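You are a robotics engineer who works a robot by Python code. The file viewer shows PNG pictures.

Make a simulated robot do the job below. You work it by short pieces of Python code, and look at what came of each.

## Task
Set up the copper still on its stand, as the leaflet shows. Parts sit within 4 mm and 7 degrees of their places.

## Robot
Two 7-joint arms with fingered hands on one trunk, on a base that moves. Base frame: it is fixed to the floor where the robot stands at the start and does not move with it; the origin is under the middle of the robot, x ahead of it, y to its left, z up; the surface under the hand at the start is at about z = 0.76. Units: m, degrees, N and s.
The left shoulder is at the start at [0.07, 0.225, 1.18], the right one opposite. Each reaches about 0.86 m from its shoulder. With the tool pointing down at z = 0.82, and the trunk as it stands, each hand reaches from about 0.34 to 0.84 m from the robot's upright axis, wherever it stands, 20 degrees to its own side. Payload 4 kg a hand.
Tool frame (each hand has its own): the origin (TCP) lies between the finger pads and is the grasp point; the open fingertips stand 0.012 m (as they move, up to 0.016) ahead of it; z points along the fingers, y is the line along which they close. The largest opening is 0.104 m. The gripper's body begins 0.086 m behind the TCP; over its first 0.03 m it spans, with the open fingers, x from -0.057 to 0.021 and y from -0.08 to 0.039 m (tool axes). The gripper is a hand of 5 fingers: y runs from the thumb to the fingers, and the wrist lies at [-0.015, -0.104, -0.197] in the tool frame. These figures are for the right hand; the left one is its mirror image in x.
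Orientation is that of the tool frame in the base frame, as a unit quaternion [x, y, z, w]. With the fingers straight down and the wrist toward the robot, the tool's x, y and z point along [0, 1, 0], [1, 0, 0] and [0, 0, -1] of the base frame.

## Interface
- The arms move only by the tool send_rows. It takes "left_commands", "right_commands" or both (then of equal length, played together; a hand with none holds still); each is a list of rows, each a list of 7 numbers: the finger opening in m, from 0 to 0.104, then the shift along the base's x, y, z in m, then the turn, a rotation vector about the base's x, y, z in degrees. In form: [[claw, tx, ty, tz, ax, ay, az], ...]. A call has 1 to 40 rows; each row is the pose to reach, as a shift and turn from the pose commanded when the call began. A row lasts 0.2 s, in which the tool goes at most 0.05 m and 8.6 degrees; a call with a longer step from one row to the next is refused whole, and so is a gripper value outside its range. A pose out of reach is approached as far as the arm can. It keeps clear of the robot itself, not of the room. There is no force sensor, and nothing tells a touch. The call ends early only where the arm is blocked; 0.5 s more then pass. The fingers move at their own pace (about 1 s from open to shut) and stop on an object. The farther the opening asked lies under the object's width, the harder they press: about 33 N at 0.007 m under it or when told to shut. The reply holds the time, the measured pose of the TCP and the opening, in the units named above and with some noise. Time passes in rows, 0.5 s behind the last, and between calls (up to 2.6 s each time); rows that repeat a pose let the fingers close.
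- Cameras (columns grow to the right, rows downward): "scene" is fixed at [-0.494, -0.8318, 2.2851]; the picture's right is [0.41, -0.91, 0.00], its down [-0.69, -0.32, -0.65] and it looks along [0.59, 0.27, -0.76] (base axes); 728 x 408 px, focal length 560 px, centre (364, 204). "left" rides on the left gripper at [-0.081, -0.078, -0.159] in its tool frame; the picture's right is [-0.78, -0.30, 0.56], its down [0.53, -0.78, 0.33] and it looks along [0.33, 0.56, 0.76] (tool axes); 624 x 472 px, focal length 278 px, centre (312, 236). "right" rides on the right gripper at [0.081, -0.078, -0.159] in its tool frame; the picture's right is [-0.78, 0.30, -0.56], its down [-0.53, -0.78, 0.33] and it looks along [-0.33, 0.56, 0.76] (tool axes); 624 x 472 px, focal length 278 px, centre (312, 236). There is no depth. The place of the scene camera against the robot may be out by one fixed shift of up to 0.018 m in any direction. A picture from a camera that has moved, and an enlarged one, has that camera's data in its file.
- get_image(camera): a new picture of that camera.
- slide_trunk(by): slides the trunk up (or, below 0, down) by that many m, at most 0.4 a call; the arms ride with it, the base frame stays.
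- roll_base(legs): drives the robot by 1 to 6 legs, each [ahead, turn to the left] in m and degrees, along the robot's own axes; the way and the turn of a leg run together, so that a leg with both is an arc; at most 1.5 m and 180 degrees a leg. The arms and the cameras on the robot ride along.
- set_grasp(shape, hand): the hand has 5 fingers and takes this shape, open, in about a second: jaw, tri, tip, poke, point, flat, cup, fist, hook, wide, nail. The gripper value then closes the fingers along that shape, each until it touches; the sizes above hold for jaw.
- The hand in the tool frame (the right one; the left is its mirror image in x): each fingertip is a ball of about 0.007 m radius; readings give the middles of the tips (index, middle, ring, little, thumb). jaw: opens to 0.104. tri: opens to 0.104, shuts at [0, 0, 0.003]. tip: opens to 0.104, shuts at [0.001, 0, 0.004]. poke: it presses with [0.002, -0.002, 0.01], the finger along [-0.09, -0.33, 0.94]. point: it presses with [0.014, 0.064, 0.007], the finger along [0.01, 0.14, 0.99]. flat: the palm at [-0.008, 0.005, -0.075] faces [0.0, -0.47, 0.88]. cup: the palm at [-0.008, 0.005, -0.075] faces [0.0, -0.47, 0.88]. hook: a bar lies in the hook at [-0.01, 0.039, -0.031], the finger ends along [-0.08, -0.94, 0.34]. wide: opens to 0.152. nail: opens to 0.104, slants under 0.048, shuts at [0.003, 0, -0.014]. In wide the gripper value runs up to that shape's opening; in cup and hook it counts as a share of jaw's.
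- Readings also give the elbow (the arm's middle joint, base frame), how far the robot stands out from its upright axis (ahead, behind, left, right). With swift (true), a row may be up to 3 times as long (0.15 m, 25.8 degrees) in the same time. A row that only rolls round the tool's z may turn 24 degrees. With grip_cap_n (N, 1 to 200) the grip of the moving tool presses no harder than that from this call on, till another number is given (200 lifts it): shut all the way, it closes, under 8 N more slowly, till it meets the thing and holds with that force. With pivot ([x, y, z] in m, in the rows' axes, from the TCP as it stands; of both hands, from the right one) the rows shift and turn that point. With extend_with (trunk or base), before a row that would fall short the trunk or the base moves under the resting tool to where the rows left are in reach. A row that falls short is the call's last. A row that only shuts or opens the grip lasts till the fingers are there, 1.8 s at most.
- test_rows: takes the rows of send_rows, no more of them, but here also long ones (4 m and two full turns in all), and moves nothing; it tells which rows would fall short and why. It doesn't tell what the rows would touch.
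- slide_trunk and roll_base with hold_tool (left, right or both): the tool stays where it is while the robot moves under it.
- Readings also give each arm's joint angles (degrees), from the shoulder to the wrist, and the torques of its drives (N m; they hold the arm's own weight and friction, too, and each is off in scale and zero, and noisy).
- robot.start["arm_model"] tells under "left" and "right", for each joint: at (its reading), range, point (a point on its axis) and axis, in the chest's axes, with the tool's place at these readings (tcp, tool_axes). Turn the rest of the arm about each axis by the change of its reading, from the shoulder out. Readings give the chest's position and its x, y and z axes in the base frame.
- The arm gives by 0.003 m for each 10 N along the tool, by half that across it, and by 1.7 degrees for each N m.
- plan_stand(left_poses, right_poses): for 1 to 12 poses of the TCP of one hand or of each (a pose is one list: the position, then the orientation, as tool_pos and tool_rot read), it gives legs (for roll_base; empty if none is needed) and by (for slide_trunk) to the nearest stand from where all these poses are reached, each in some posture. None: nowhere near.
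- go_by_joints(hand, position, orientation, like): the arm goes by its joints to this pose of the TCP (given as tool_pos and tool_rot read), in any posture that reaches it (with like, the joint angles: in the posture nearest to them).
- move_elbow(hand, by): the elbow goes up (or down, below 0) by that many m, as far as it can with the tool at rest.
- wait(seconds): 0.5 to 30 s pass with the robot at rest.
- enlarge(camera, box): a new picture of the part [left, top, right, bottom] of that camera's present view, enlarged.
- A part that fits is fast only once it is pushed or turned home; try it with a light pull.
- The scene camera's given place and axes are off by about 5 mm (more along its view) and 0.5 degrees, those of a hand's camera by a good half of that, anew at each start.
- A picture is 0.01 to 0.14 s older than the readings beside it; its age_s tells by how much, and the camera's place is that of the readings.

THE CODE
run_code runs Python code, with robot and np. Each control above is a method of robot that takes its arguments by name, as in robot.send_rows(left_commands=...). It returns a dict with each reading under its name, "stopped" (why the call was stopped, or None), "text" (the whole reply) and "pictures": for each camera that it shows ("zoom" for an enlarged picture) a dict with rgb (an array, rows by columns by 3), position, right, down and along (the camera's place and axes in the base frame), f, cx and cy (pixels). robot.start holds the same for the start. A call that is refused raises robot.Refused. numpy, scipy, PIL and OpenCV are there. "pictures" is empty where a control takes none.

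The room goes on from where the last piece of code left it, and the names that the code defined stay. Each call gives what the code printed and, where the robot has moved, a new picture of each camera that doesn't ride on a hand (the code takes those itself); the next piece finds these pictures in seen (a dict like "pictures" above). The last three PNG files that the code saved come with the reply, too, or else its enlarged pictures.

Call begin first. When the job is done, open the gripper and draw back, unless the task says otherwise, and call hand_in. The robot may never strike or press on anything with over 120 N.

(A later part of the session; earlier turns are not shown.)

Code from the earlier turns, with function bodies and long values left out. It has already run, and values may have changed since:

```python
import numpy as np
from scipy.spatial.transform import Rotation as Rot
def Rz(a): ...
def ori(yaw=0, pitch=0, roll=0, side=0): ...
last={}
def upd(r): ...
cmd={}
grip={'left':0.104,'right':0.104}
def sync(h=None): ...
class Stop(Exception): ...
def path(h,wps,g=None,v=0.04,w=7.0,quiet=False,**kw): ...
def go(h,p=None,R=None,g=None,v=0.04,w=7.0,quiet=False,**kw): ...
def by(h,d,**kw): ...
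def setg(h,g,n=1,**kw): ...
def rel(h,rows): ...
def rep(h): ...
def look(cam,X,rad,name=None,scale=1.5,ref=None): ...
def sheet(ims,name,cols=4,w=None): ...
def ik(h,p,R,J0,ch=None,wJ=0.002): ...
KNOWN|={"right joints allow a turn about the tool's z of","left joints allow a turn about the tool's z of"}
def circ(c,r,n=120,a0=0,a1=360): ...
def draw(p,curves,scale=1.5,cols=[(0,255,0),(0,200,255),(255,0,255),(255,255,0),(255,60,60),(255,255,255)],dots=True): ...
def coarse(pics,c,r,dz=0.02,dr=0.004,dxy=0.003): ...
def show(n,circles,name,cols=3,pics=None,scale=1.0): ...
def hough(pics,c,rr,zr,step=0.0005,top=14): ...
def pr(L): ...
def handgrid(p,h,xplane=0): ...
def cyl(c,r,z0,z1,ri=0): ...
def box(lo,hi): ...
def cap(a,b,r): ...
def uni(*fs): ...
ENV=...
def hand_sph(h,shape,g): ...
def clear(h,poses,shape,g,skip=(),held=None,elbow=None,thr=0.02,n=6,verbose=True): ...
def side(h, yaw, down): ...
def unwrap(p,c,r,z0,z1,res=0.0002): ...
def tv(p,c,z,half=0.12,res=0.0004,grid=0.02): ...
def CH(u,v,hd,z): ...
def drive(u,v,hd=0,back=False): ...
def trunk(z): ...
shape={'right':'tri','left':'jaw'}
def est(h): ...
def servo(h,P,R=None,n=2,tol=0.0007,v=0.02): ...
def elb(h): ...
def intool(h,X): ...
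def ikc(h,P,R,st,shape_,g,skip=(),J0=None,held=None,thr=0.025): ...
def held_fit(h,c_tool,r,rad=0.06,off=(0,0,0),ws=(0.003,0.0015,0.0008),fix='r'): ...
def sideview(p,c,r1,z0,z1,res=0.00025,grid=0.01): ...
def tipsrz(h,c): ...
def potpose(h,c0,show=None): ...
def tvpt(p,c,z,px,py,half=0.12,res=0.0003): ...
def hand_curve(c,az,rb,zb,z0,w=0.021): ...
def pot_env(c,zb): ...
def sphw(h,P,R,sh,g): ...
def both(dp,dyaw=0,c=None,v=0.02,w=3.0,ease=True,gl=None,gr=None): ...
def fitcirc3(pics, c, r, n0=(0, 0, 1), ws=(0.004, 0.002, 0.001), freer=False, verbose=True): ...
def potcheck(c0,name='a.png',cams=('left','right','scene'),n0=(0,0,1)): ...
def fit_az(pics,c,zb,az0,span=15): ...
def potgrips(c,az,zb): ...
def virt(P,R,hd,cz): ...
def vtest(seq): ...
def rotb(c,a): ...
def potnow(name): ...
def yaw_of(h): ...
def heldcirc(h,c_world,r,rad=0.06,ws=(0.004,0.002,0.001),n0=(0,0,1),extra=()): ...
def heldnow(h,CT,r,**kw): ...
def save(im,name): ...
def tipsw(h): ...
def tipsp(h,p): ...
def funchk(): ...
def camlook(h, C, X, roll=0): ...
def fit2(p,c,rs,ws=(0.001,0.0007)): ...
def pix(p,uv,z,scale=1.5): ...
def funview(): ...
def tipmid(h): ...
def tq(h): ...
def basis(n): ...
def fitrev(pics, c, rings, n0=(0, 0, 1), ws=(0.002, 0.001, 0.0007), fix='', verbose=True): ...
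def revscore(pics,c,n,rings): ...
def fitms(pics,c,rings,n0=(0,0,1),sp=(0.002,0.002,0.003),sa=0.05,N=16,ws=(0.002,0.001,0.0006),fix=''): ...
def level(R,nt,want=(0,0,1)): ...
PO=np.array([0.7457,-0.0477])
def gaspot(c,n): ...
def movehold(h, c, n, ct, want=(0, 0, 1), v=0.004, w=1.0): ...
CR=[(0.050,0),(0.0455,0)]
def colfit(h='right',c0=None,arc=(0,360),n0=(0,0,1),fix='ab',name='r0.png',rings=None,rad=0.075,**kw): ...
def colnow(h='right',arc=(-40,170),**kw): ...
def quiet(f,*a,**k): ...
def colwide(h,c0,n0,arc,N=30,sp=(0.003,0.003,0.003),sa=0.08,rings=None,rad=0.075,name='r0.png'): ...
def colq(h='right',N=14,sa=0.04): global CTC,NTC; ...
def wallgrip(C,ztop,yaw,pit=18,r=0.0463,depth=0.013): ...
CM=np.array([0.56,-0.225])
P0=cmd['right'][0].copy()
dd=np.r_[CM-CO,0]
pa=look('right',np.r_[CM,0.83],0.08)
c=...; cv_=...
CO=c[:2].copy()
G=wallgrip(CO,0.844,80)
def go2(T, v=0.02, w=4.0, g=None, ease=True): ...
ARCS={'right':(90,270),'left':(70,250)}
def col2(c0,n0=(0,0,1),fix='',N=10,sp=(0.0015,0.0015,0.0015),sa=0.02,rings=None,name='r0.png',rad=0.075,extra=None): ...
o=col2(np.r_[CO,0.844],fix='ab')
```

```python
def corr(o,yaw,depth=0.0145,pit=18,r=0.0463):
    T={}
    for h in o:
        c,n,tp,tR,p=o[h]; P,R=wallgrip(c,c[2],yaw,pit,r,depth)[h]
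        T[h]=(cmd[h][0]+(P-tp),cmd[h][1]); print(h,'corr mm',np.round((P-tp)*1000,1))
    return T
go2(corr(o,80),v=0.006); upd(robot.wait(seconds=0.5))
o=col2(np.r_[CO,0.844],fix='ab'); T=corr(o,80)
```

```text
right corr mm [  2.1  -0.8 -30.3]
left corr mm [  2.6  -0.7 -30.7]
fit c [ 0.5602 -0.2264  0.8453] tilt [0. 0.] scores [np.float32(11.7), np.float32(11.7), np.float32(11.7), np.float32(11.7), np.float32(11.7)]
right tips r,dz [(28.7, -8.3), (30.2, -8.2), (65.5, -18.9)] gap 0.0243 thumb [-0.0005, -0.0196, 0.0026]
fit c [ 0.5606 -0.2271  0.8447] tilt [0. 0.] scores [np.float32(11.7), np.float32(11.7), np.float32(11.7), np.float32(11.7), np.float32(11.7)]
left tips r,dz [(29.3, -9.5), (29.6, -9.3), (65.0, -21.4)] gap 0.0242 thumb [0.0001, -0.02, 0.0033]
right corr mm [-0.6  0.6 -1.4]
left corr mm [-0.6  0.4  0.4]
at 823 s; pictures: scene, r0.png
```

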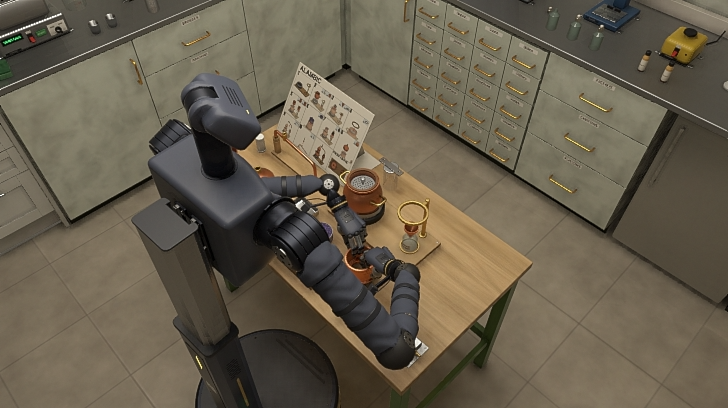

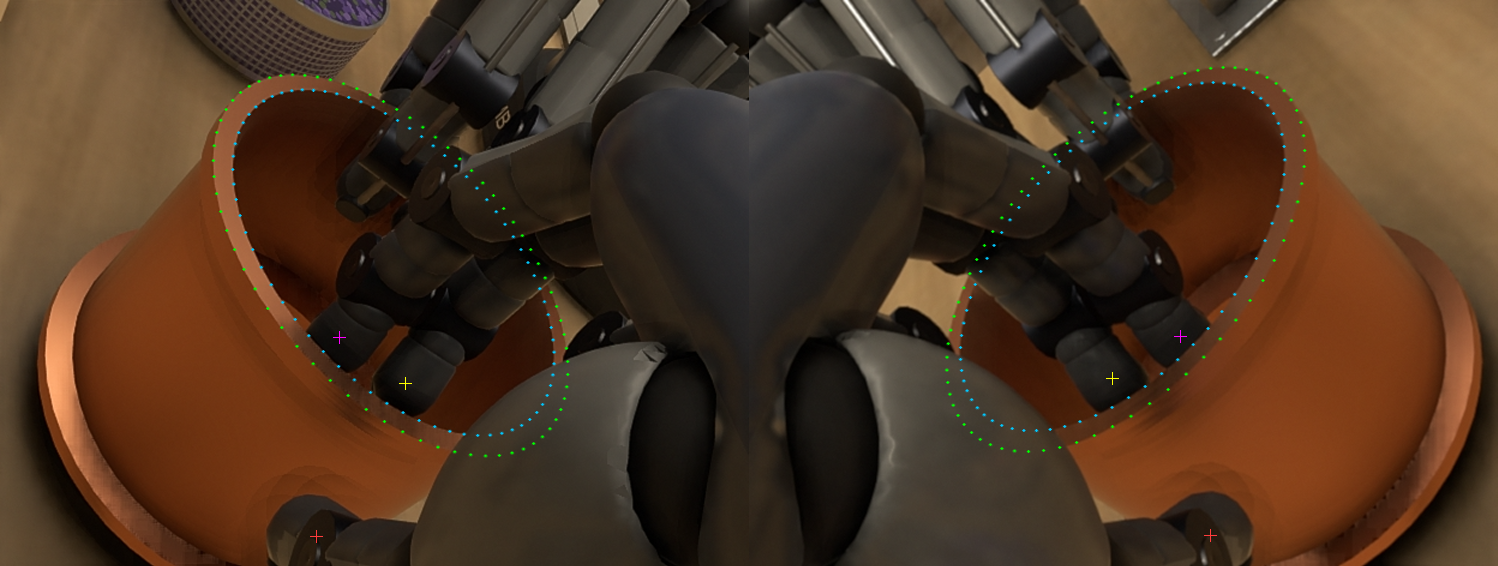

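```python
def setg2(g,n=3,**kw):
    rows={h:[(g,cmd[h][0],cmd[h][1])]*n for h in ('left','right')}
    r=upd(robot.send_rows(**{h+'_commands':rel(h,rows[h]) for h in rows},**kw))
    for h in rows: grip[h]=g
    print('g',g,'gaps',last['right_finger_gap'],last['left_finger_gap'],r['stopped'])
go2({'right':(cmd['right'][0]+[-0.0004,0.0008,-0.001],cmd['right'][1]),'left':(cmd['left'][0]+[-0.0004,0,0],cmd['left'][1])},v=0.001)
setg2(0.014,grip_cap_n=10); setg2(0.008); setg2(0.003,n=4)
upd(robot.wait(seconds=0.5))
o=col2(np.r_[CO,0.844])
both([0,0,0.008],v=0.002)
for i in range(3):
    upd(robot.wait(seconds=7)); o=col2(o['right'][0] if i else np.r_[CO,0.851],N=8)
```

```text
g 0.014 gaps 0.0145 0.0126 None
g 0.008 gaps 0.0076 0.0079 None
g 0.003 gaps 0.0076 0.0069 None
fit c [ 0.5607 -0.227   0.8454] tilt [0.  0.2] scores [np.float32(11.6), np.float32(11.6), np.float32(11.6), np.float32(11.6), np.float32(11.5)]
right tips r,dz [(38.1, -13.0), (37.4, -12.4), (52.9, -16.7)] gap 0.0076 thumb [-0.0007, -0.0081, 0.0017]
fit c [ 0.5619 -0.2264  0.8452] tilt [-0.1 -0.1] scores [np.float32(11.4), np.float32(11.4), np.float32(11.4), np.float32(11.3), np.float32(7.3)]
left tips r,dz [(38.6, -12.8), (38.6, -13.1), (52.4, -16.7)] gap 0.0069 thumb [0.0, -0.0067, 0.002]
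left pos [ 0.5691 -0.1806  0.8406] err mm [-0.9  0.8 -0.5] rot err [ 0.1 -0.   0. ] gap 0.0068 J [21.7, 10.6, -45.9, 80.2, 74.4, -66.5, -73.9] elb [0.3646 0.1608 1.0211]
right pos [ 0.5515 -0.2732  0.8412] err mm [-1.6  0.5  0.7] rot err [ 0.3  0.2 -0.1] gap 0.0071 J [4.3, 54.3, -41.3, 101.8, 103.9, -38.8, -79.0] elb [ 0.3079 -0.6009  1.1172]
fit c [ 0.5597 -0.2267  0.8526] tilt [-0.8  1. ] scores [np.float32(11.7), np.float32(11.7), np.float32(11.7), np.float32(11.7), np.float32(11.6)]
right tips r,dz [(38.3, -12.5), (37.5, -12.2), (53.0, -16.5)] gap 0.0071 thumb [-0.0007, -0.0081, 0.0017]
fit c [ 0.561  -0.2269  0.8529] tilt [-0.8  0.7] scores [np.float32(11.3), np.float32(11.3), np.float32(11.3), np.float32(11.2), np.float32(8.0)]
left tips r,dz [(37.9, -13.0), (39.0, -13.0), (52.8, -16.3)] gap 0.006 thumb [0.0, -0.0067, 0.002]
fit c [ 0.5602 -0.2267  0.8521] tilt [1.  0.5] scores [np.float32(11.8), np.float32(11.8), np.float32(11.8), np.float32(10.3), np.float32(9.4)]
right tips r,dz [(39.1, -12.3), (39.2, -12.0), (52.7, -16.8)] gap 0.0058 thumb [0.0006, -0.008, 0.0027]
fit c [ 0.5614 -0.2278  0.8521] tilt [1.  0.3] scores [np.float32(11.2), np.float32(11.2), np.float32(11.2), np.float32(11.2), np.float32(7.4)]
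left tips r,dz [(40.0, -12.3), (39.7, -13.0), (53.5, -15.4)] gap 0.0051 thumb [0.0, -0.0067, 0.002]
fit c [ 0.5599 -0.2267  0.8515] tilt [ 0.3 -0.2] scores [np.float32(11.8), np.float32(11.8), np.float32(11.7), np.float32(11.7), np.float32(11.7)]
right tips r,dz [(37.7, -11.7), (37.8, -11.2), (53.7, -16.4)] gap 0.0041 thumb [0.0003, -0.0092, 0.0033]
fit c [ 0.5611 -0.2271  0.8523] tilt [ 0.  -0.2] scores [np.float32(11.3), np.float32(11.3), np.float32(11.3), np.float32(11.3), np.float32(7.9)]
left tips r,dz [(39.0, -12.9), (38.3, -12.2), (52.6, -16.3)] gap 0.0059 thumb [0.0, -0.0067, 0.002]
at 852 s; pictures: scene, r0.png
```

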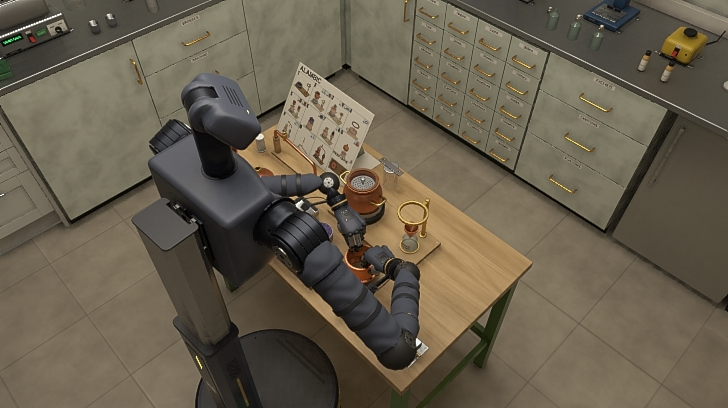

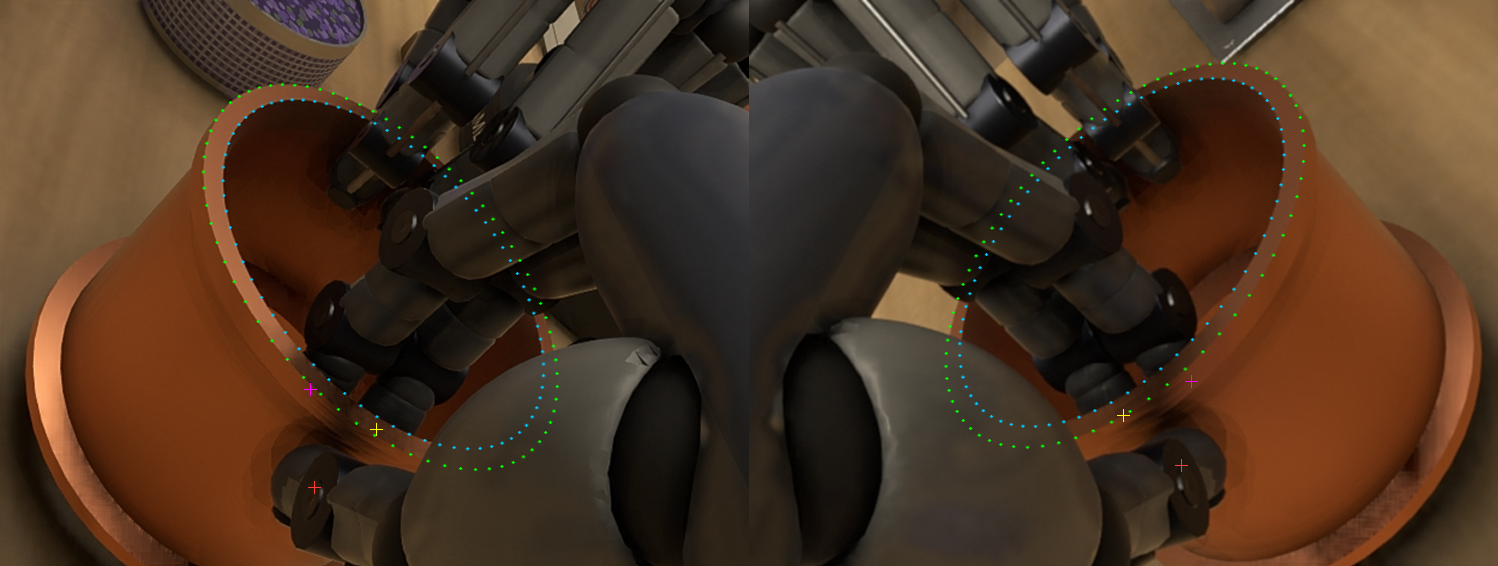

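```python
CT2={h:(o[h][3].T@(o[h][0]-o[h][2]),o[h][3].T@o[h][1]) for h in o}
def colpred():
    tp,tR=est('right'); return tp+tR@CT2['right'][0],tR@CT2['right'][1]
both([0,0,0.09],v=0.012)
trunk(1.42)
c,n=colpred(); o=col2(c,n,N=6)
```

```text
left pos [ 0.5707 -0.1801  0.9307] err mm [ 0.7  1.3 -0.4] rot err [ 0.1 -0.   0. ] gap 0.0053 J [25.4, 12.9, -44.8, 94.4, 73.4, -72.6, -59.1] elb [0.3819 0.1755 1.0317]
right pos [ 0.5526 -0.2742  0.93  ] err mm [-0.5 -0.4 -0.5] rot err [ 0.3  0.1 -0.2] gap 0.0036 J [6.8, 63.9, -38.2, 116.0, 101.9, -39.0, -64.3] elb [ 0.3128 -0.6343  1.1665]
trunk [ 0.1777 -0.1244  1.4187] None
fit c [ 0.5604 -0.2297  1.041 ] tilt [-0.3 -0.1] scores [np.float32(11.4), np.float32(11.3), np.float32(11.3), np.float32(11.3), np.float32(10.1)]
right tips r,dz [(36.3, -12.3), (37.6, -12.0), (52.2, -16.3)] gap 0.0045 thumb [0.0008, -0.0082, 0.0024]
fit c [ 0.562  -0.2274  1.0424] tilt [-0.5 -0.5] scores [np.float32(11.5), np.float32(8.1), np.float32(8.1), np.float32(8.0), np.float32(7.5)]
left tips r,dz [(37.7, -13.6), (38.8, -12.8), (52.1, -16.9)] gap 0.0053 thumb [0.0, -0.0067, 0.002]
at 856 s; pictures: scene, r0.png
```

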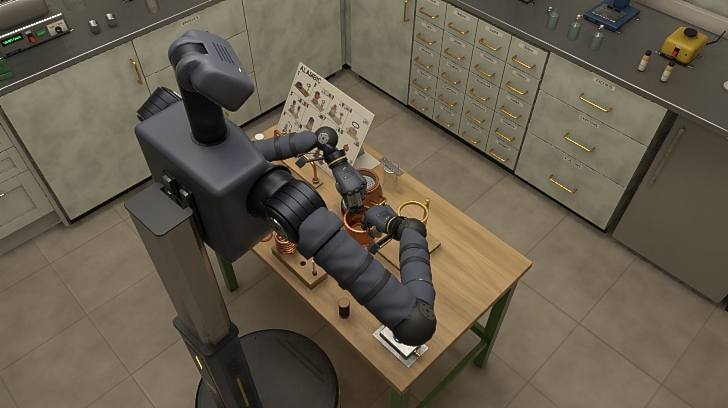

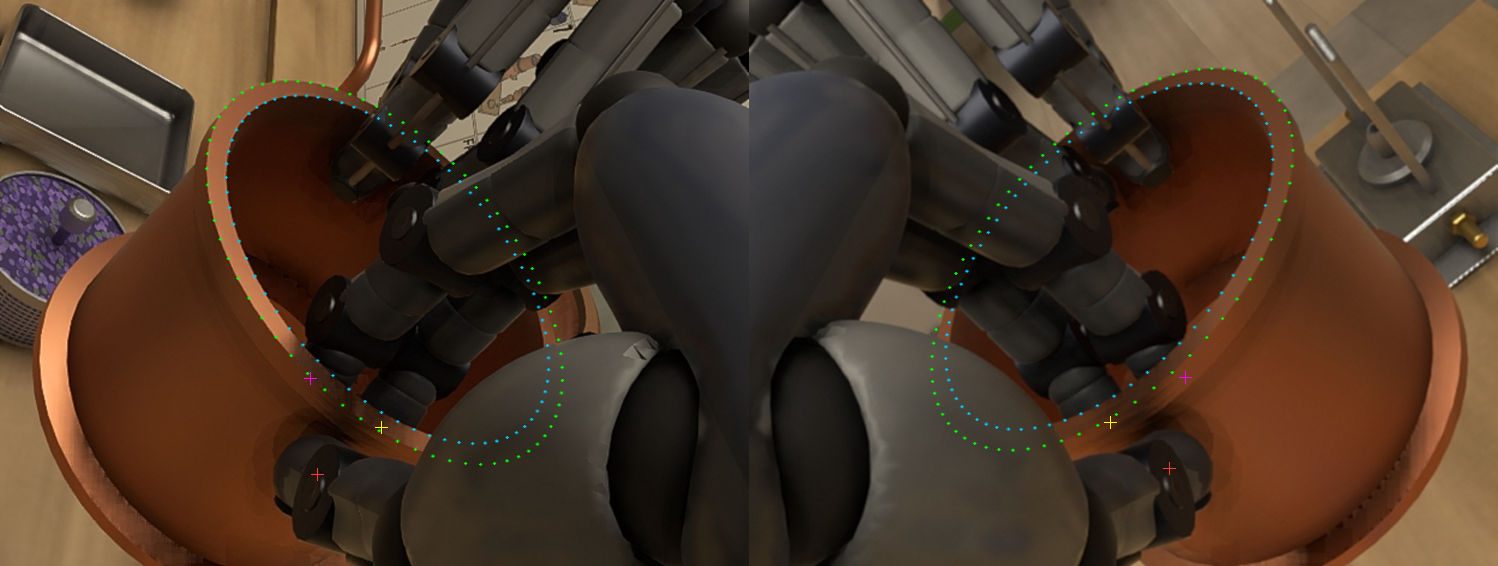

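```python
c=(o['right'][0]+o['left'][0])/2
dp=np.r_[PO-c[:2],0]
both(dp*0.5,8,c,v=0.012); both(dp*0.5,8,c+dp*0.5,v=0.012)
upd(robot.wait(seconds=0.5))
ARCS={'right':(105,285),'left':(85,265)}
c,n=colpred(); o=col2(c,n,N=6)
pics={h:look(h,np.r_[PO,0.95],0.075) for h in ('right','left')}
sheet([draw(pics[h],[circ(np.r_[PO,0.928],0.057,60),circ(np.r_[PO,0.930],0.053,60),circ(o[h][0]-o[h][1]*0.067,0.053,60)],1.2) for h in pics],'r1.png',2)
```

```text
left pos [ 0.6565 -0.0909  1.0312] err mm [-0.2  0.1  1.3] rot err [-0.1 -0.2 -0.1] gap 0.0059 J [29.8, 18.0, -35.5, 84.4, 80.6, -74.7, -66.6] elb [0.3986 0.2061 1.1533]
right pos [ 0.6507 -0.1846  1.03  ] err mm [ 0.3 -0.1  1. ] rot err [-0.1 -0.2 -0.1] gap 0.0038 J [30.4, 40.5, -47.0, 95.2, 95.1, -55.5, -61.9] elb [ 0.4176 -0.5397  1.2014]
left pos [ 0.7417 -0.0004  1.0316] err mm [-0.6  0.2  1.7] rot err [-0.1 -0.2  0. ] gap 0.0057 J [38.1, 19.8, -29.4, 65.6, 85.2, -76.7, -76.0] elb [0.4317 0.2193 1.1851]
right pos [ 0.7481 -0.0945  1.0302] err mm [-1.  -0.4  1.2] rot err [-0.1 -0.1  0.1] gap 0.0031 J [48.1, 16.2, -50.0, 58.9, 96.5, -67.0, -76.1] elb [ 0.5108 -0.4078  1.2136]
fit c [ 0.7404 -0.0879  1.0717] tilt [-7.6  5.9] scores [np.float32(7.1), np.float32(6.7), np.float32(6.2), np.float32(6.2), np.float32(5.7)]
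right tips r,dz [(10.6, -40.7), (13.7, -43.7), (8.6, -48.9)] gap 0.0044 thumb [0.0002, -0.0089, 0.0032]
fit c [ 0.7354 -0.0239  1.0597] tilt [-5.3 -5.6] scores [np.float32(7.7), np.float32(7.4), np.float32(7.0), np.float32(6.9), np.float32(6.5)]
left tips r,dz [(12.0, -29.9), (17.9, -31.2), (26.3, -35.4)] gap 0.0057 thumb [0.0, -0.0067, 0.002]
at 865 s; pictures: scene, r0.png, r1.png
```

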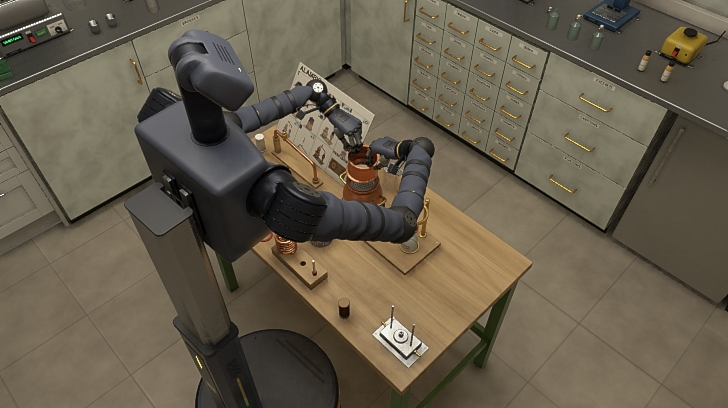

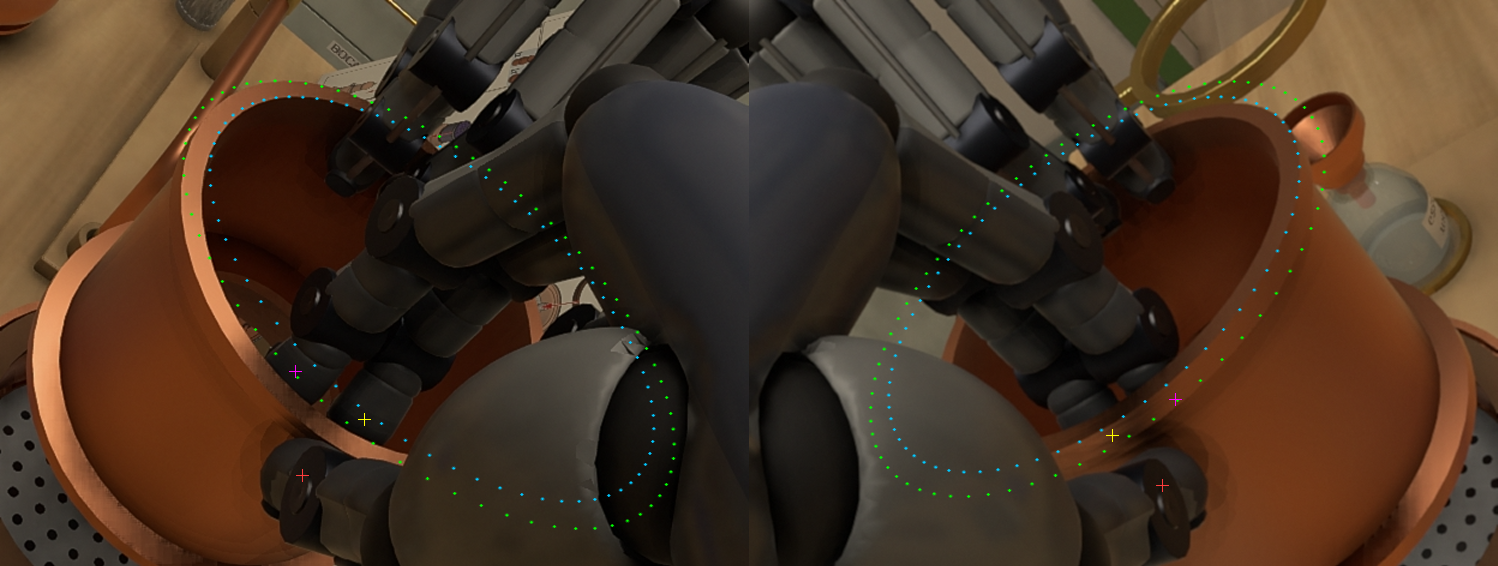

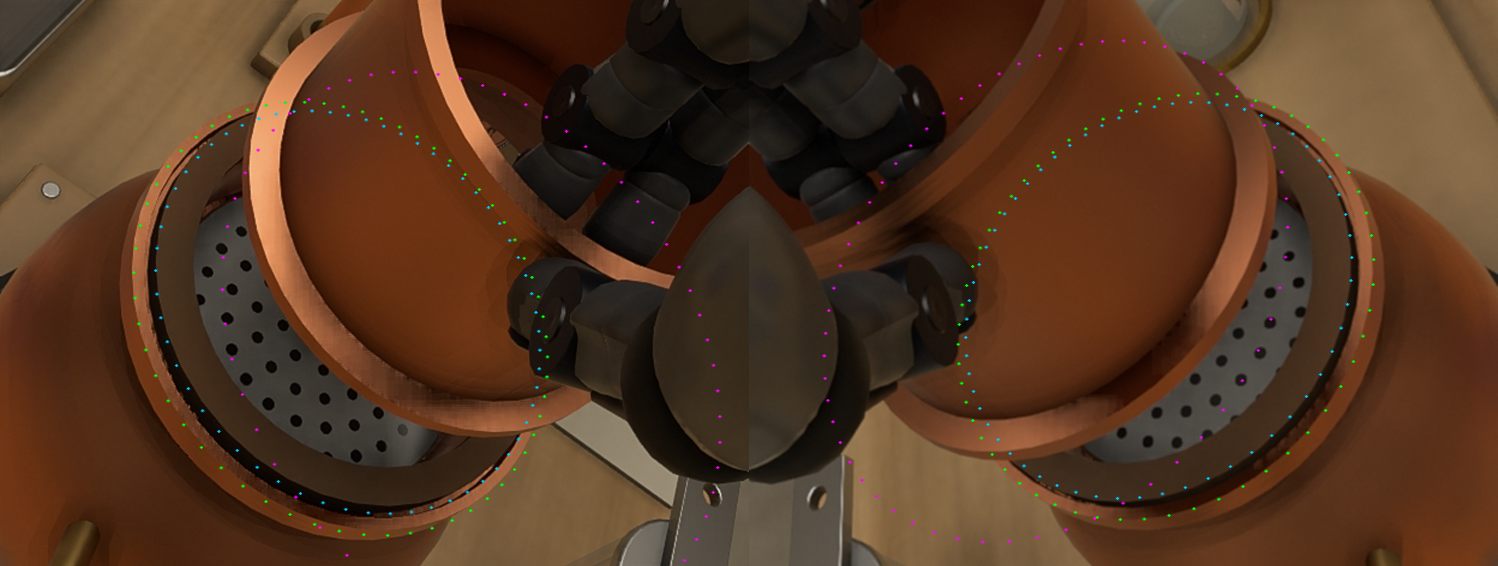

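```python
CRF=[(0.050,0),(0.0455,0)]
res={}; ims=[]
for h in ('right','left'):
    p=o[h][4]; T,tp,tR=tipsp(h,p); a=ARCS[h]; fa=(170,260) if h=='right' else (110,200)
    rings=[(0.050,0,[a]),(0.0455,0,[a]),(0.053,-0.0665,[fa]),(0.047,-0.0665,[fa])]
    c,n,cv_=fitms([p],np.r_[PO,1.038],rings,N=60,sp=(0.003,0.003,0.003),sa=0.06,ws=(0.004,0.002,0.001,0.0006))
    print(h,'tips r,dz',[(float(round(np.linalg.norm((t-c)-n*((t-c)@n))*1000,1)),float(round((t-c)@n*1000,1))) for t in T[[0,1,4]]])
    res[h]=(c,n); ims.append(draw(p,cv_,1.2))
sheet(ims,'r0.png',2)
s=look('scene',np.r_[PO,0.98],0.08,'s0.png')
```

```text
fit c [ 0.7456 -0.0491  1.0383] tilt [-1.  -5.7] scores [np.float32(11.8), np.float32(11.8), np.float32(11.8), np.float32(11.8), np.float32(11.8)]
right tips r,dz [(37.3, -4.7), (36.5, -6.0), (53.3, -8.5)]
fit c [ 0.7469 -0.0489  1.038 ] tilt [-1.1 -5.9] scores [np.float32(10.7), np.float32(10.6), np.float32(10.6), np.float32(8.9), np.float32(7.9)]
left tips r,dz [(40.2, -10.9), (39.9, -11.0), (53.2, -15.9)]
at 865 s; pictures: r0.png, s0.png
```

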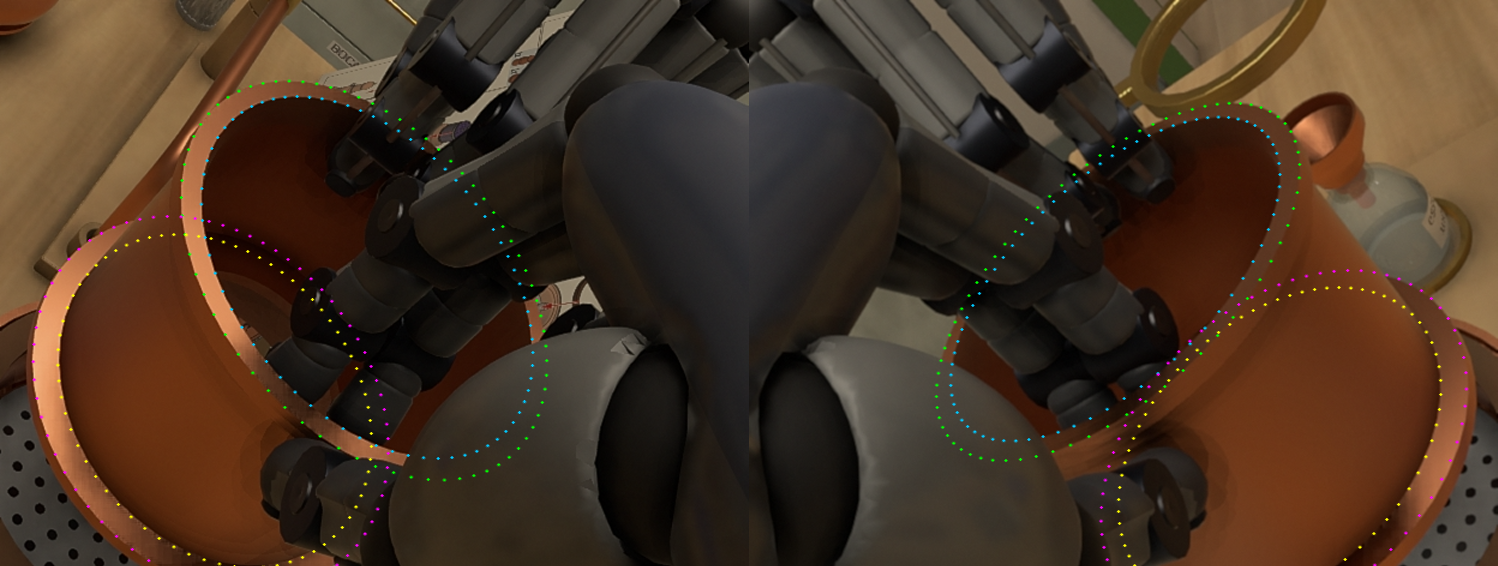

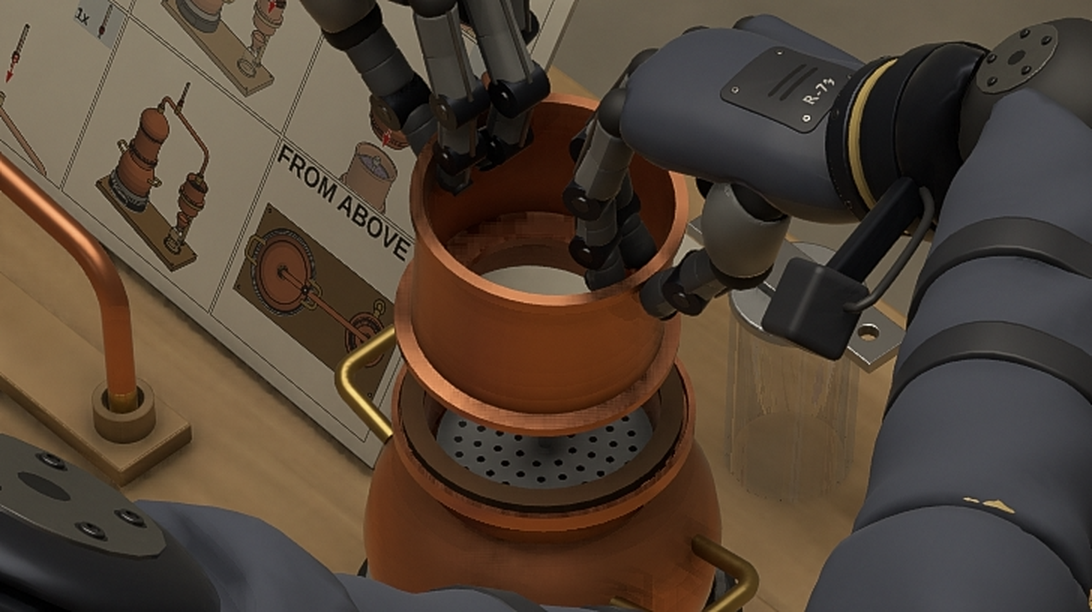

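```python
def gasfit(pics):
    out={}; ims=[]
    for h in pics:
        a=(160,275) if h=='right' else (95,210)
        c,n,cv_=fitms([pics[h]],np.r_[PO,0.930],[(0.053,0,[a]),(0.0443,0,[a]),(0.057,-0.002,[a])],N=12,sp=(0.0015,0.0015,0.001),fix='abz')
        out[h]=c; ims.append(draw(pics[h],cv_,1.2))
    return out,ims
gs,ims=gasfit(pics)
def rigid2(c,n,ct,want=(0,0,1),v=0.004,w=1.0):
    Q=level(np.eye(3),n,want)
    go2({h:(np.array(ct)+Q@(cmd[h][0]-c),Q@cmd[h][1]) for h in ('left','right')},v=v,w=w)
c=(res['right'][0]+res['left'][0])/2; n=(res['right'][1]+res['left'][1])/2; n[0]=0
g0=(gs['right']+gs['left'])/2; print(c,g0)
rigid2(c,n,np.r_[g0[:2],1.021]); upd(robot.wait(seconds=0.5))
def colfull(c0,n0=(0,0,1),N=24,sp=(0.002,0.002,0.002),sa=0.03):
    res={}; ims=[]; pics={}
    for h in ('right','left'):
        p=look(h,np.array(c0)-[0,0,0.045],0.085); T,tp,tR=tipsp(h,p); a=ARCS[h]; fa=(170,260) if h=='right' else (110,200)
        rings=[(0.050,0,[a]),(0.0455,0,[a]),(0.053,-0.0665,[fa]),(0.047,-0.0665,[fa])]
        c,n,cv_=fitms([p],c0,rings,n0=n0,N=N,sp=sp,sa=sa,ws=(0.003,0.0015,0.0008))
        print(h,'bottom',c-n*0.0845,'tips r,dz',[(float(round(np.linalg.norm((t-c)-n*((t-c)@n))*1000,1)),float(round((t-c)@n*1000,1))) for t in T[[0,1,4]]])
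        res[h]=(c,n); ims.append(draw(p,cv_[:1]+cv_[2:3],1.2)); pics[h]=p
    sheet(ims,'r0.png',2); return res,pics
res,pics=colfull(np.r_[g0[:2],1.021])
s=look('scene',np.r_[PO,0.96],0.06,'s0.png')
```

```text
fit c [ 0.7446 -0.0461  0.93  ] tilt [0. 0.] scores [np.float32(11.2), np.float32(11.2), np.float32(11.2), np.float32(11.2), np.float32(11.2)]
fit c [ 0.7459 -0.0475  0.93  ] tilt [0. 0.] scores [np.float32(11.6), np.float32(11.6), np.float32(11.6), np.float32(11.6), np.float32(11.6)]
[ 0.7462 -0.049   1.0381] [ 0.7453 -0.0468  0.93  ]
fit c [ 0.7445 -0.046   1.0192] tilt [-0.8  0.5] scores [np.float32(11.7), np.float32(11.7), np.float32(11.7), np.float32(11.7), np.float32(11.7)]
right bottom [ 0.7456 -0.0467  0.9347] tips r,dz [(37.8, -4.5), (37.3, -5.7), (54.0, -8.3)]
fit c [ 0.7449 -0.0456  1.0206] tilt [-0.8  0.2] scores [np.float32(8.9), np.float32(8.9), np.float32(8.9), np.float32(8.8), np.float32(8.8)]
left bottom [ 0.746  -0.0458  0.9362] tips r,dz [(39.5, -11.7), (39.4, -12.2), (52.8, -16.1)]
at 868 s; pictures: scene, r0.png, s0.png
```

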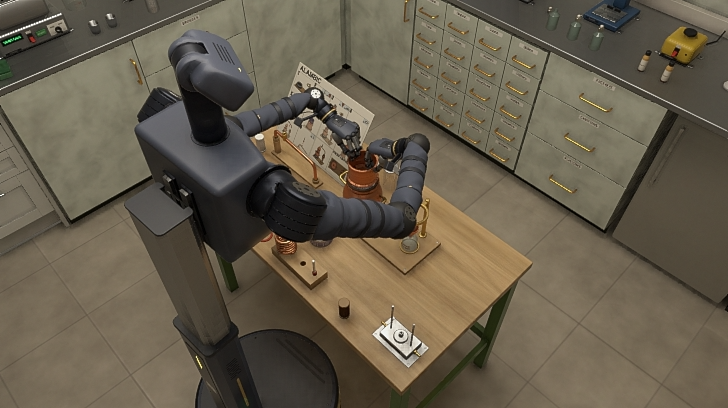

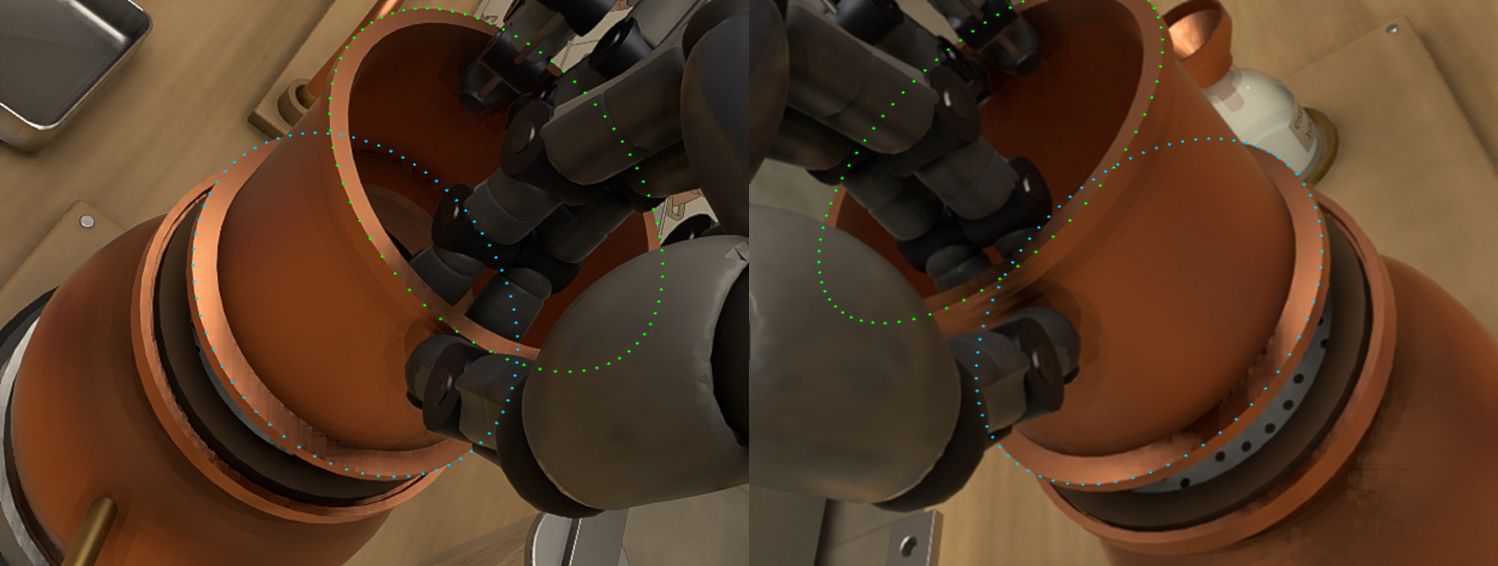

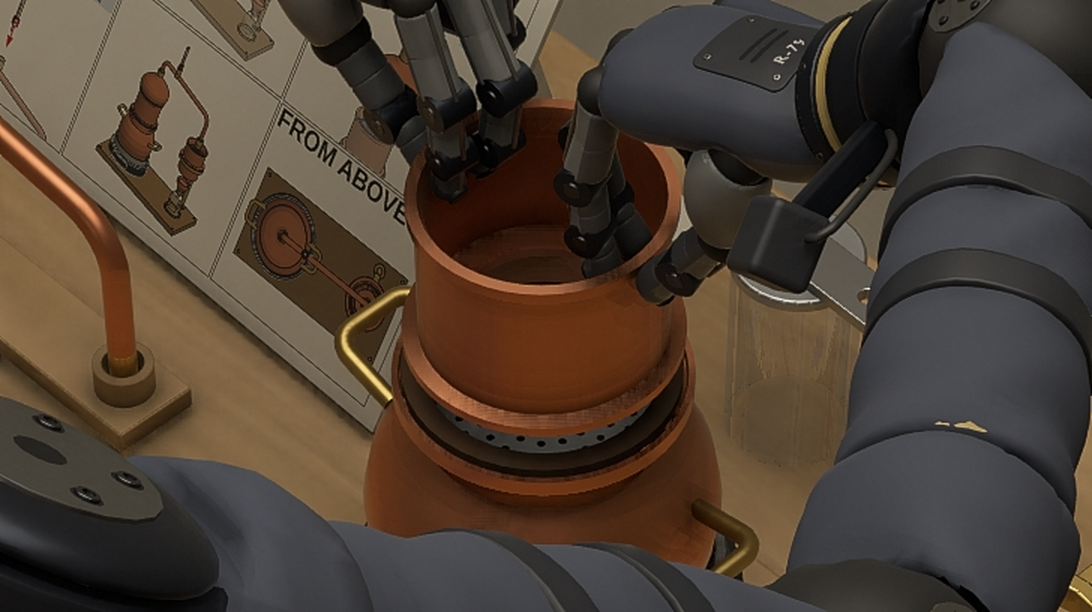

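```python
both([-0.0003,-0.0003,-0.011],v=0.003); upd(robot.wait(seconds=0.5))
res,pics=colfull(np.r_[g0[:2],1.009],N=16)
s=look('scene',np.r_[PO,0.96],0.06,'s0.png')
```

```text
left pos [0.7407 0.0021 0.9982] err mm [-0.3  1.9  1.3] rot err [-0.  -0.1 -0.1] gap 0.0056 J [36.7, 17.5, -26.7, 56.6, 89.7, -76.6, -86.2] elb [0.4314 0.2095 1.1753]
right pos [ 0.7479 -0.0925  1.0059] err mm [0.  0.3 0.4] rot err [-0.3  0.1  0.1] gap 0.0025 J [49.6, 14.7, -54.5, 56.3, 93.3, -65.6, -73.9] elb [ 0.5184 -0.3981  1.2212]
fit c [ 0.7442 -0.0469  1.0093] tilt [-0.7 -0.8] scores [np.float32(11.3), np.float32(11.3), np.float32(11.3), np.float32(11.3), np.float32(11.3)]
right bottom [ 0.7453 -0.0457  0.9248] tips r,dz [(36.9, -4.4), (37.1, -5.3), (53.9, -7.6)]
fit c [ 0.7452 -0.0455  1.0095] tilt [-0.7 -1.2] scores [np.float32(8.6), np.float32(8.6), np.float32(8.6), np.float32(8.3), np.float32(8.3)]
left bottom [ 0.7462 -0.0437  0.925 ] tips r,dz [(39.5, -11.5), (39.5, -12.0), (52.7, -16.3)]
at 870 s; pictures: scene, r0.png, s0.png
```

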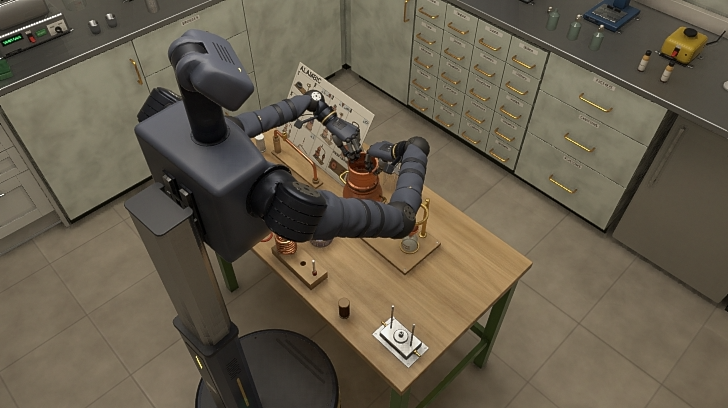

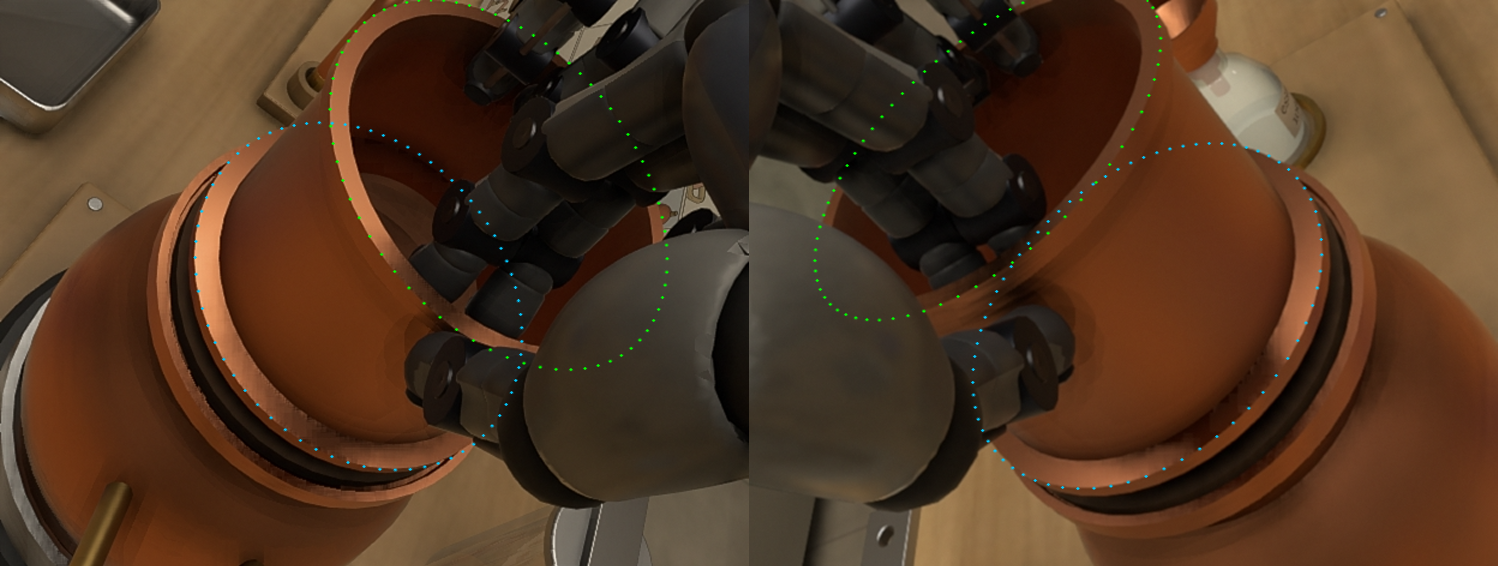

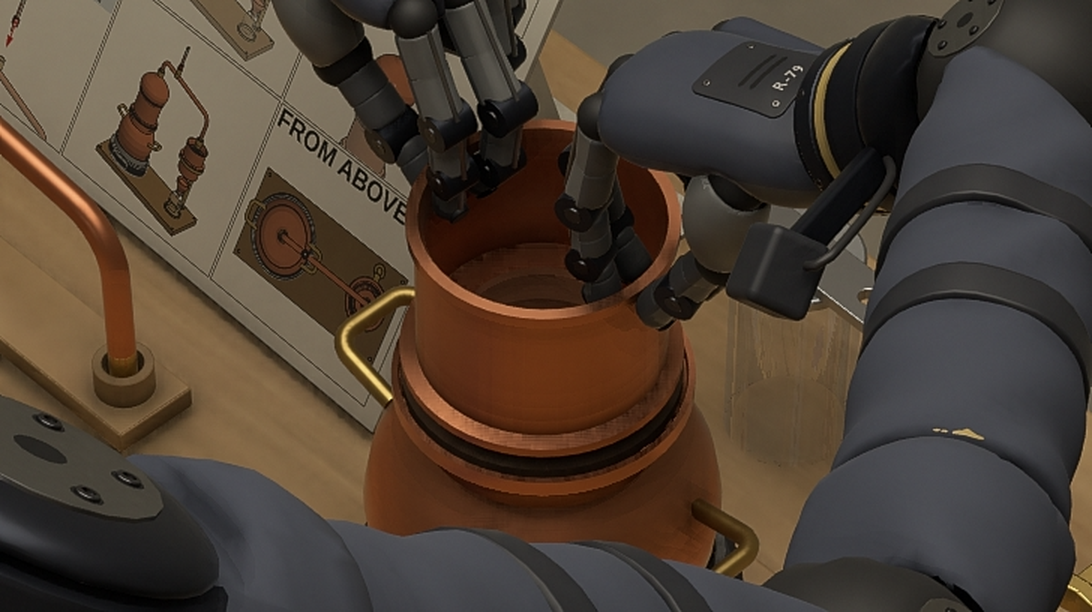

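```python
go2({'right':(cmd['right'][0]+[0,-0.0008,-0.008],cmd['right'][1]),'left':(cmd['left'][0]+[0,-0.0008,-0.0095],cmd['left'][1])},v=0.002); upd(robot.wait(seconds=0.5))
res,pics=colfull(np.r_[g0[:2],1.002],N=12)
setg2(0.012); setg2(0.024)
res,pics=colfull(np.r_[g0[:2],1.002],N=12)
both([0,0,0.04],v=0.008)
s=look('scene',np.r_[PO,0.96],0.06,'s0.png')
```

```text
fit c [ 0.7454 -0.0452  1.0011] tilt [ 0.  -0.1] scores [np.float32(11.6), np.float32(11.6), np.float32(11.6), np.float32(11.6), np.float32(11.6)]
right bottom [ 0.7454 -0.0451  0.9166] tips r,dz [(39.8, -3.5), (38.0, -3.6), (54.8, -6.1)]
fit c [ 0.7454 -0.0453  1.0027] tilt [ 0.  -0.3] scores [np.float32(8.4), np.float32(8.4), np.float32(8.4), np.float32(8.4), np.float32(8.4)]
left bottom [ 0.7453 -0.045   0.9182] tips r,dz [(38.8, -11.5), (40.6, -11.9), (50.8, -15.1)]
g 0.012 gaps 0.0126 0.0096 None
g 0.024 gaps 0.0242 0.0241 None
fit c [ 0.7449 -0.0478  1.0016] tilt [-0.   0.1] scores [np.float32(11.8), np.float32(11.8), np.float32(11.8), np.float32(11.8), np.float32(11.8)]
right bottom [ 0.7449 -0.048   0.9171] tips r,dz [(28.9, -2.5), (26.9, -2.9), (63.8, -10.6)]
fit c [ 0.7452 -0.0452  1.002 ] tilt [-0.1 -0.2] scores [np.float32(9.0), np.float32(9.0), np.float32(9.0), np.float32(9.0), np.float32(9.0)]
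left bottom [ 0.7453 -0.0448  0.9175] tips r,dz [(29.5, -9.6), (29.2, -9.7), (63.2, -24.2)]
left pos [0.7406 0.0005 1.0284] err mm [-0.4  1.1  1. ] rot err [-0.  -0.1  0. ] gap 0.0242 J [36.9, 18.8, -26.1, 62.0, 89.4, -77.8, -81.0] elb [0.4317 0.2174 1.1791]
right pos [ 0.7496 -0.0925  1.04  ] err mm [1.7 1.2 2.5] rot err [-0.3 -0.1  0. ] gap 0.0242 J [51.2, 16.3, -53.8, 61.1, 92.6, -67.5, -69.0] elb [ 0.5257 -0.405   1.2246]
at 877 s; pictures: scene, r0.png, s0.png
```

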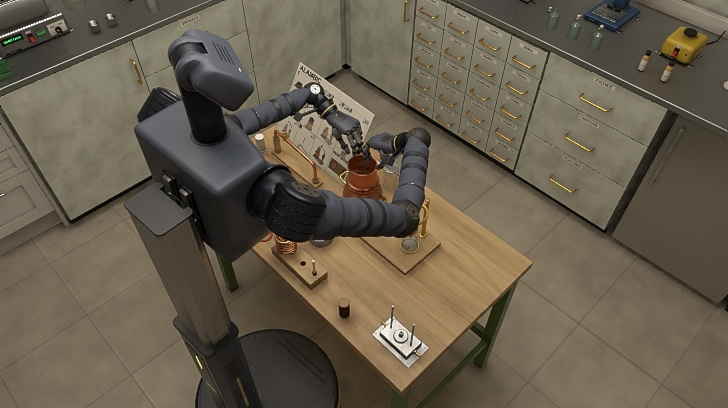

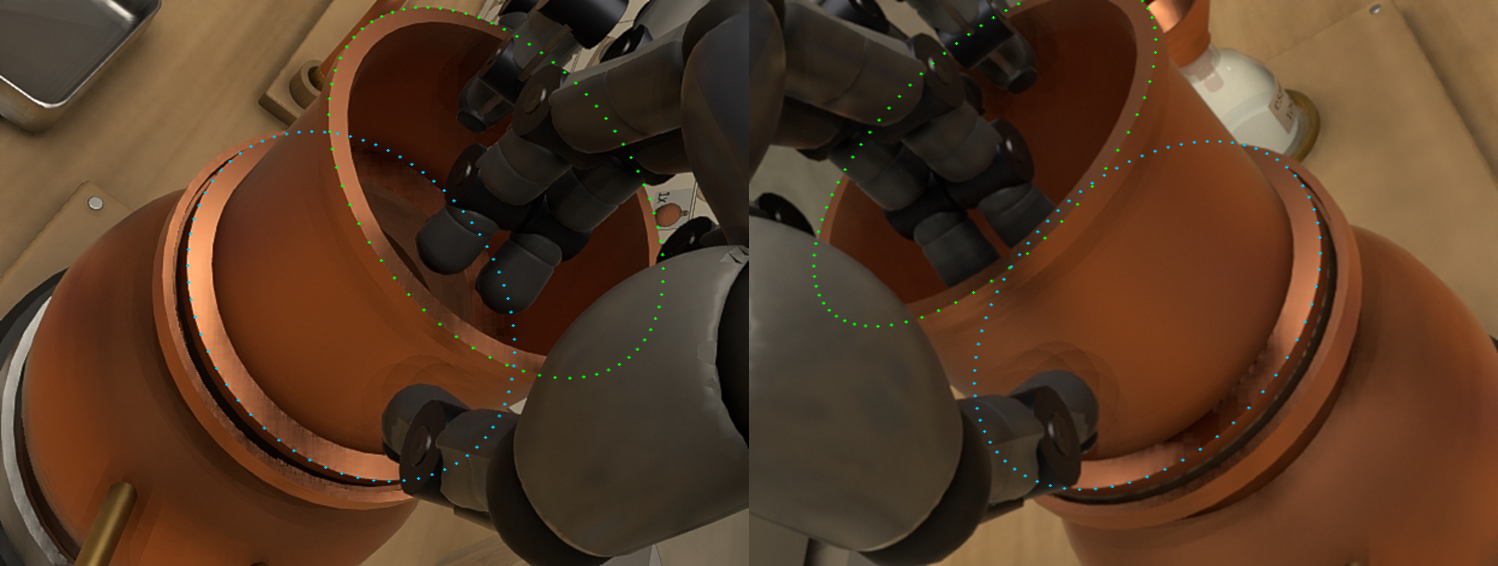

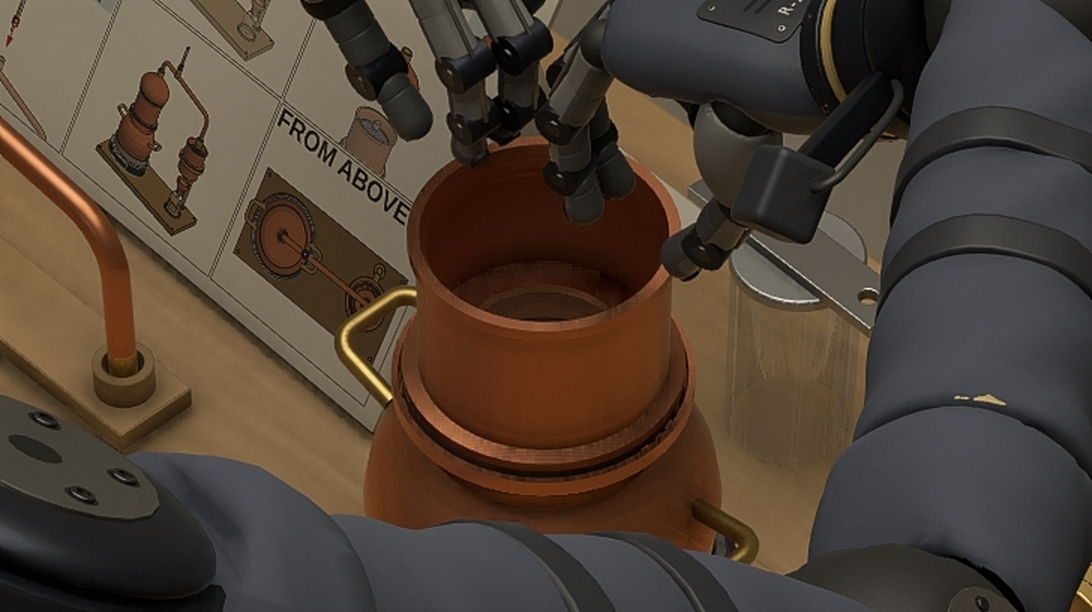

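```python
CP=np.array([0.7453,-0.0466])
ENV['col']=uni(cyl(CP,0.05,0.93,1.002,0.0455),cyl(CP,0.053,0.93,0.935,0.031))
go2({'right':(cmd['right'][0]+[-0.02,-0.04,0.04],cmd['right'][1]),'left':(cmd['left'][0]+[-0.02,0.04,0.05],cmd['left'][1])},v=0.02)
go2({'right':(np.array([0.62,-0.22,1.12]),ori(80,35)),'left':(np.array([0.62,0.10,1.10]),ori(-10,0))},v=0.03,w=6)
rep('left'); rep('right')
ims=[]
for sh,g in (('tri',0.078),('jaw',0.078),('tip',0.078)):
    upd(robot.set_grasp(shape=sh,hand='left')); grip['left']=0.104; shape['left']=sh
    setg('left',g,n=3,quiet=True); print(sh,last['left_finger_gap'],last['left_fingertips'])
    tp,tR=est('left'); p=look('right',tp+[0,0,0.035],0.075)
    ims.append(sideview(p,tp,0.07,tp[2]-0.02,tp[2]+0.09,res=0.00028,grid=0.01))
print(p['position'],tp,tR[:,0])
sheet(ims,'r0.png',3)
```

```text
left pos [0.6187 0.1015 1.1021] err mm [-1.3  1.5  2.1] rot err [-0.3 -0.2 -0.2] gap 0.0242 J [11.4, 35.4, -19.4, 129.2, 27.7, -86.4, 24.2] elb [0.2953 0.295  1.1534]
right pos [ 0.6215 -0.2194  1.1212] err mm [1.5 0.6 1.2] rot err [-0.6 -0.1  0.3] gap 0.0242 J [15.1, 52.5, -30.6, 110.3, 113.6, -46.7, -67.5] elb [ 0.349  -0.5968  1.2245]
tri 0.0777 [[-0.0086, 0.0459, 0.004], [0.0075, 0.0457, 0.0043], [0.0251, -0.0068, -0.0558], [0.0357, -0.0079, -0.0621], [-0.001, -0.0473, 0.0025]]
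elev 8.78754996635152
jaw 0.079 [[-0.0059, 0.0457, 0.0051], [0.011, 0.0454, 0.0036], [0.0271, 0.0473, -0.0005], [0.0423, 0.0488, -0.0136], [-0.0008, -0.0463, 0.0027]]
elev 8.782922387944062
tip 0.0798 [[0.0001, 0.0456, 0.0038], [0.009, -0.0045, -0.0475], [0.0245, -0.007, -0.055], [0.0365, -0.0079, -0.0621], [0.0003, -0.047, 0.0029]]
elev 8.782801612969193
[ 0.5124 -0.3631  1.2113] [0.6194 0.1012 1.1027] [ 0.1771  0.9842 -0.0043]
at 892 s; pictures: scene, r0.png
```

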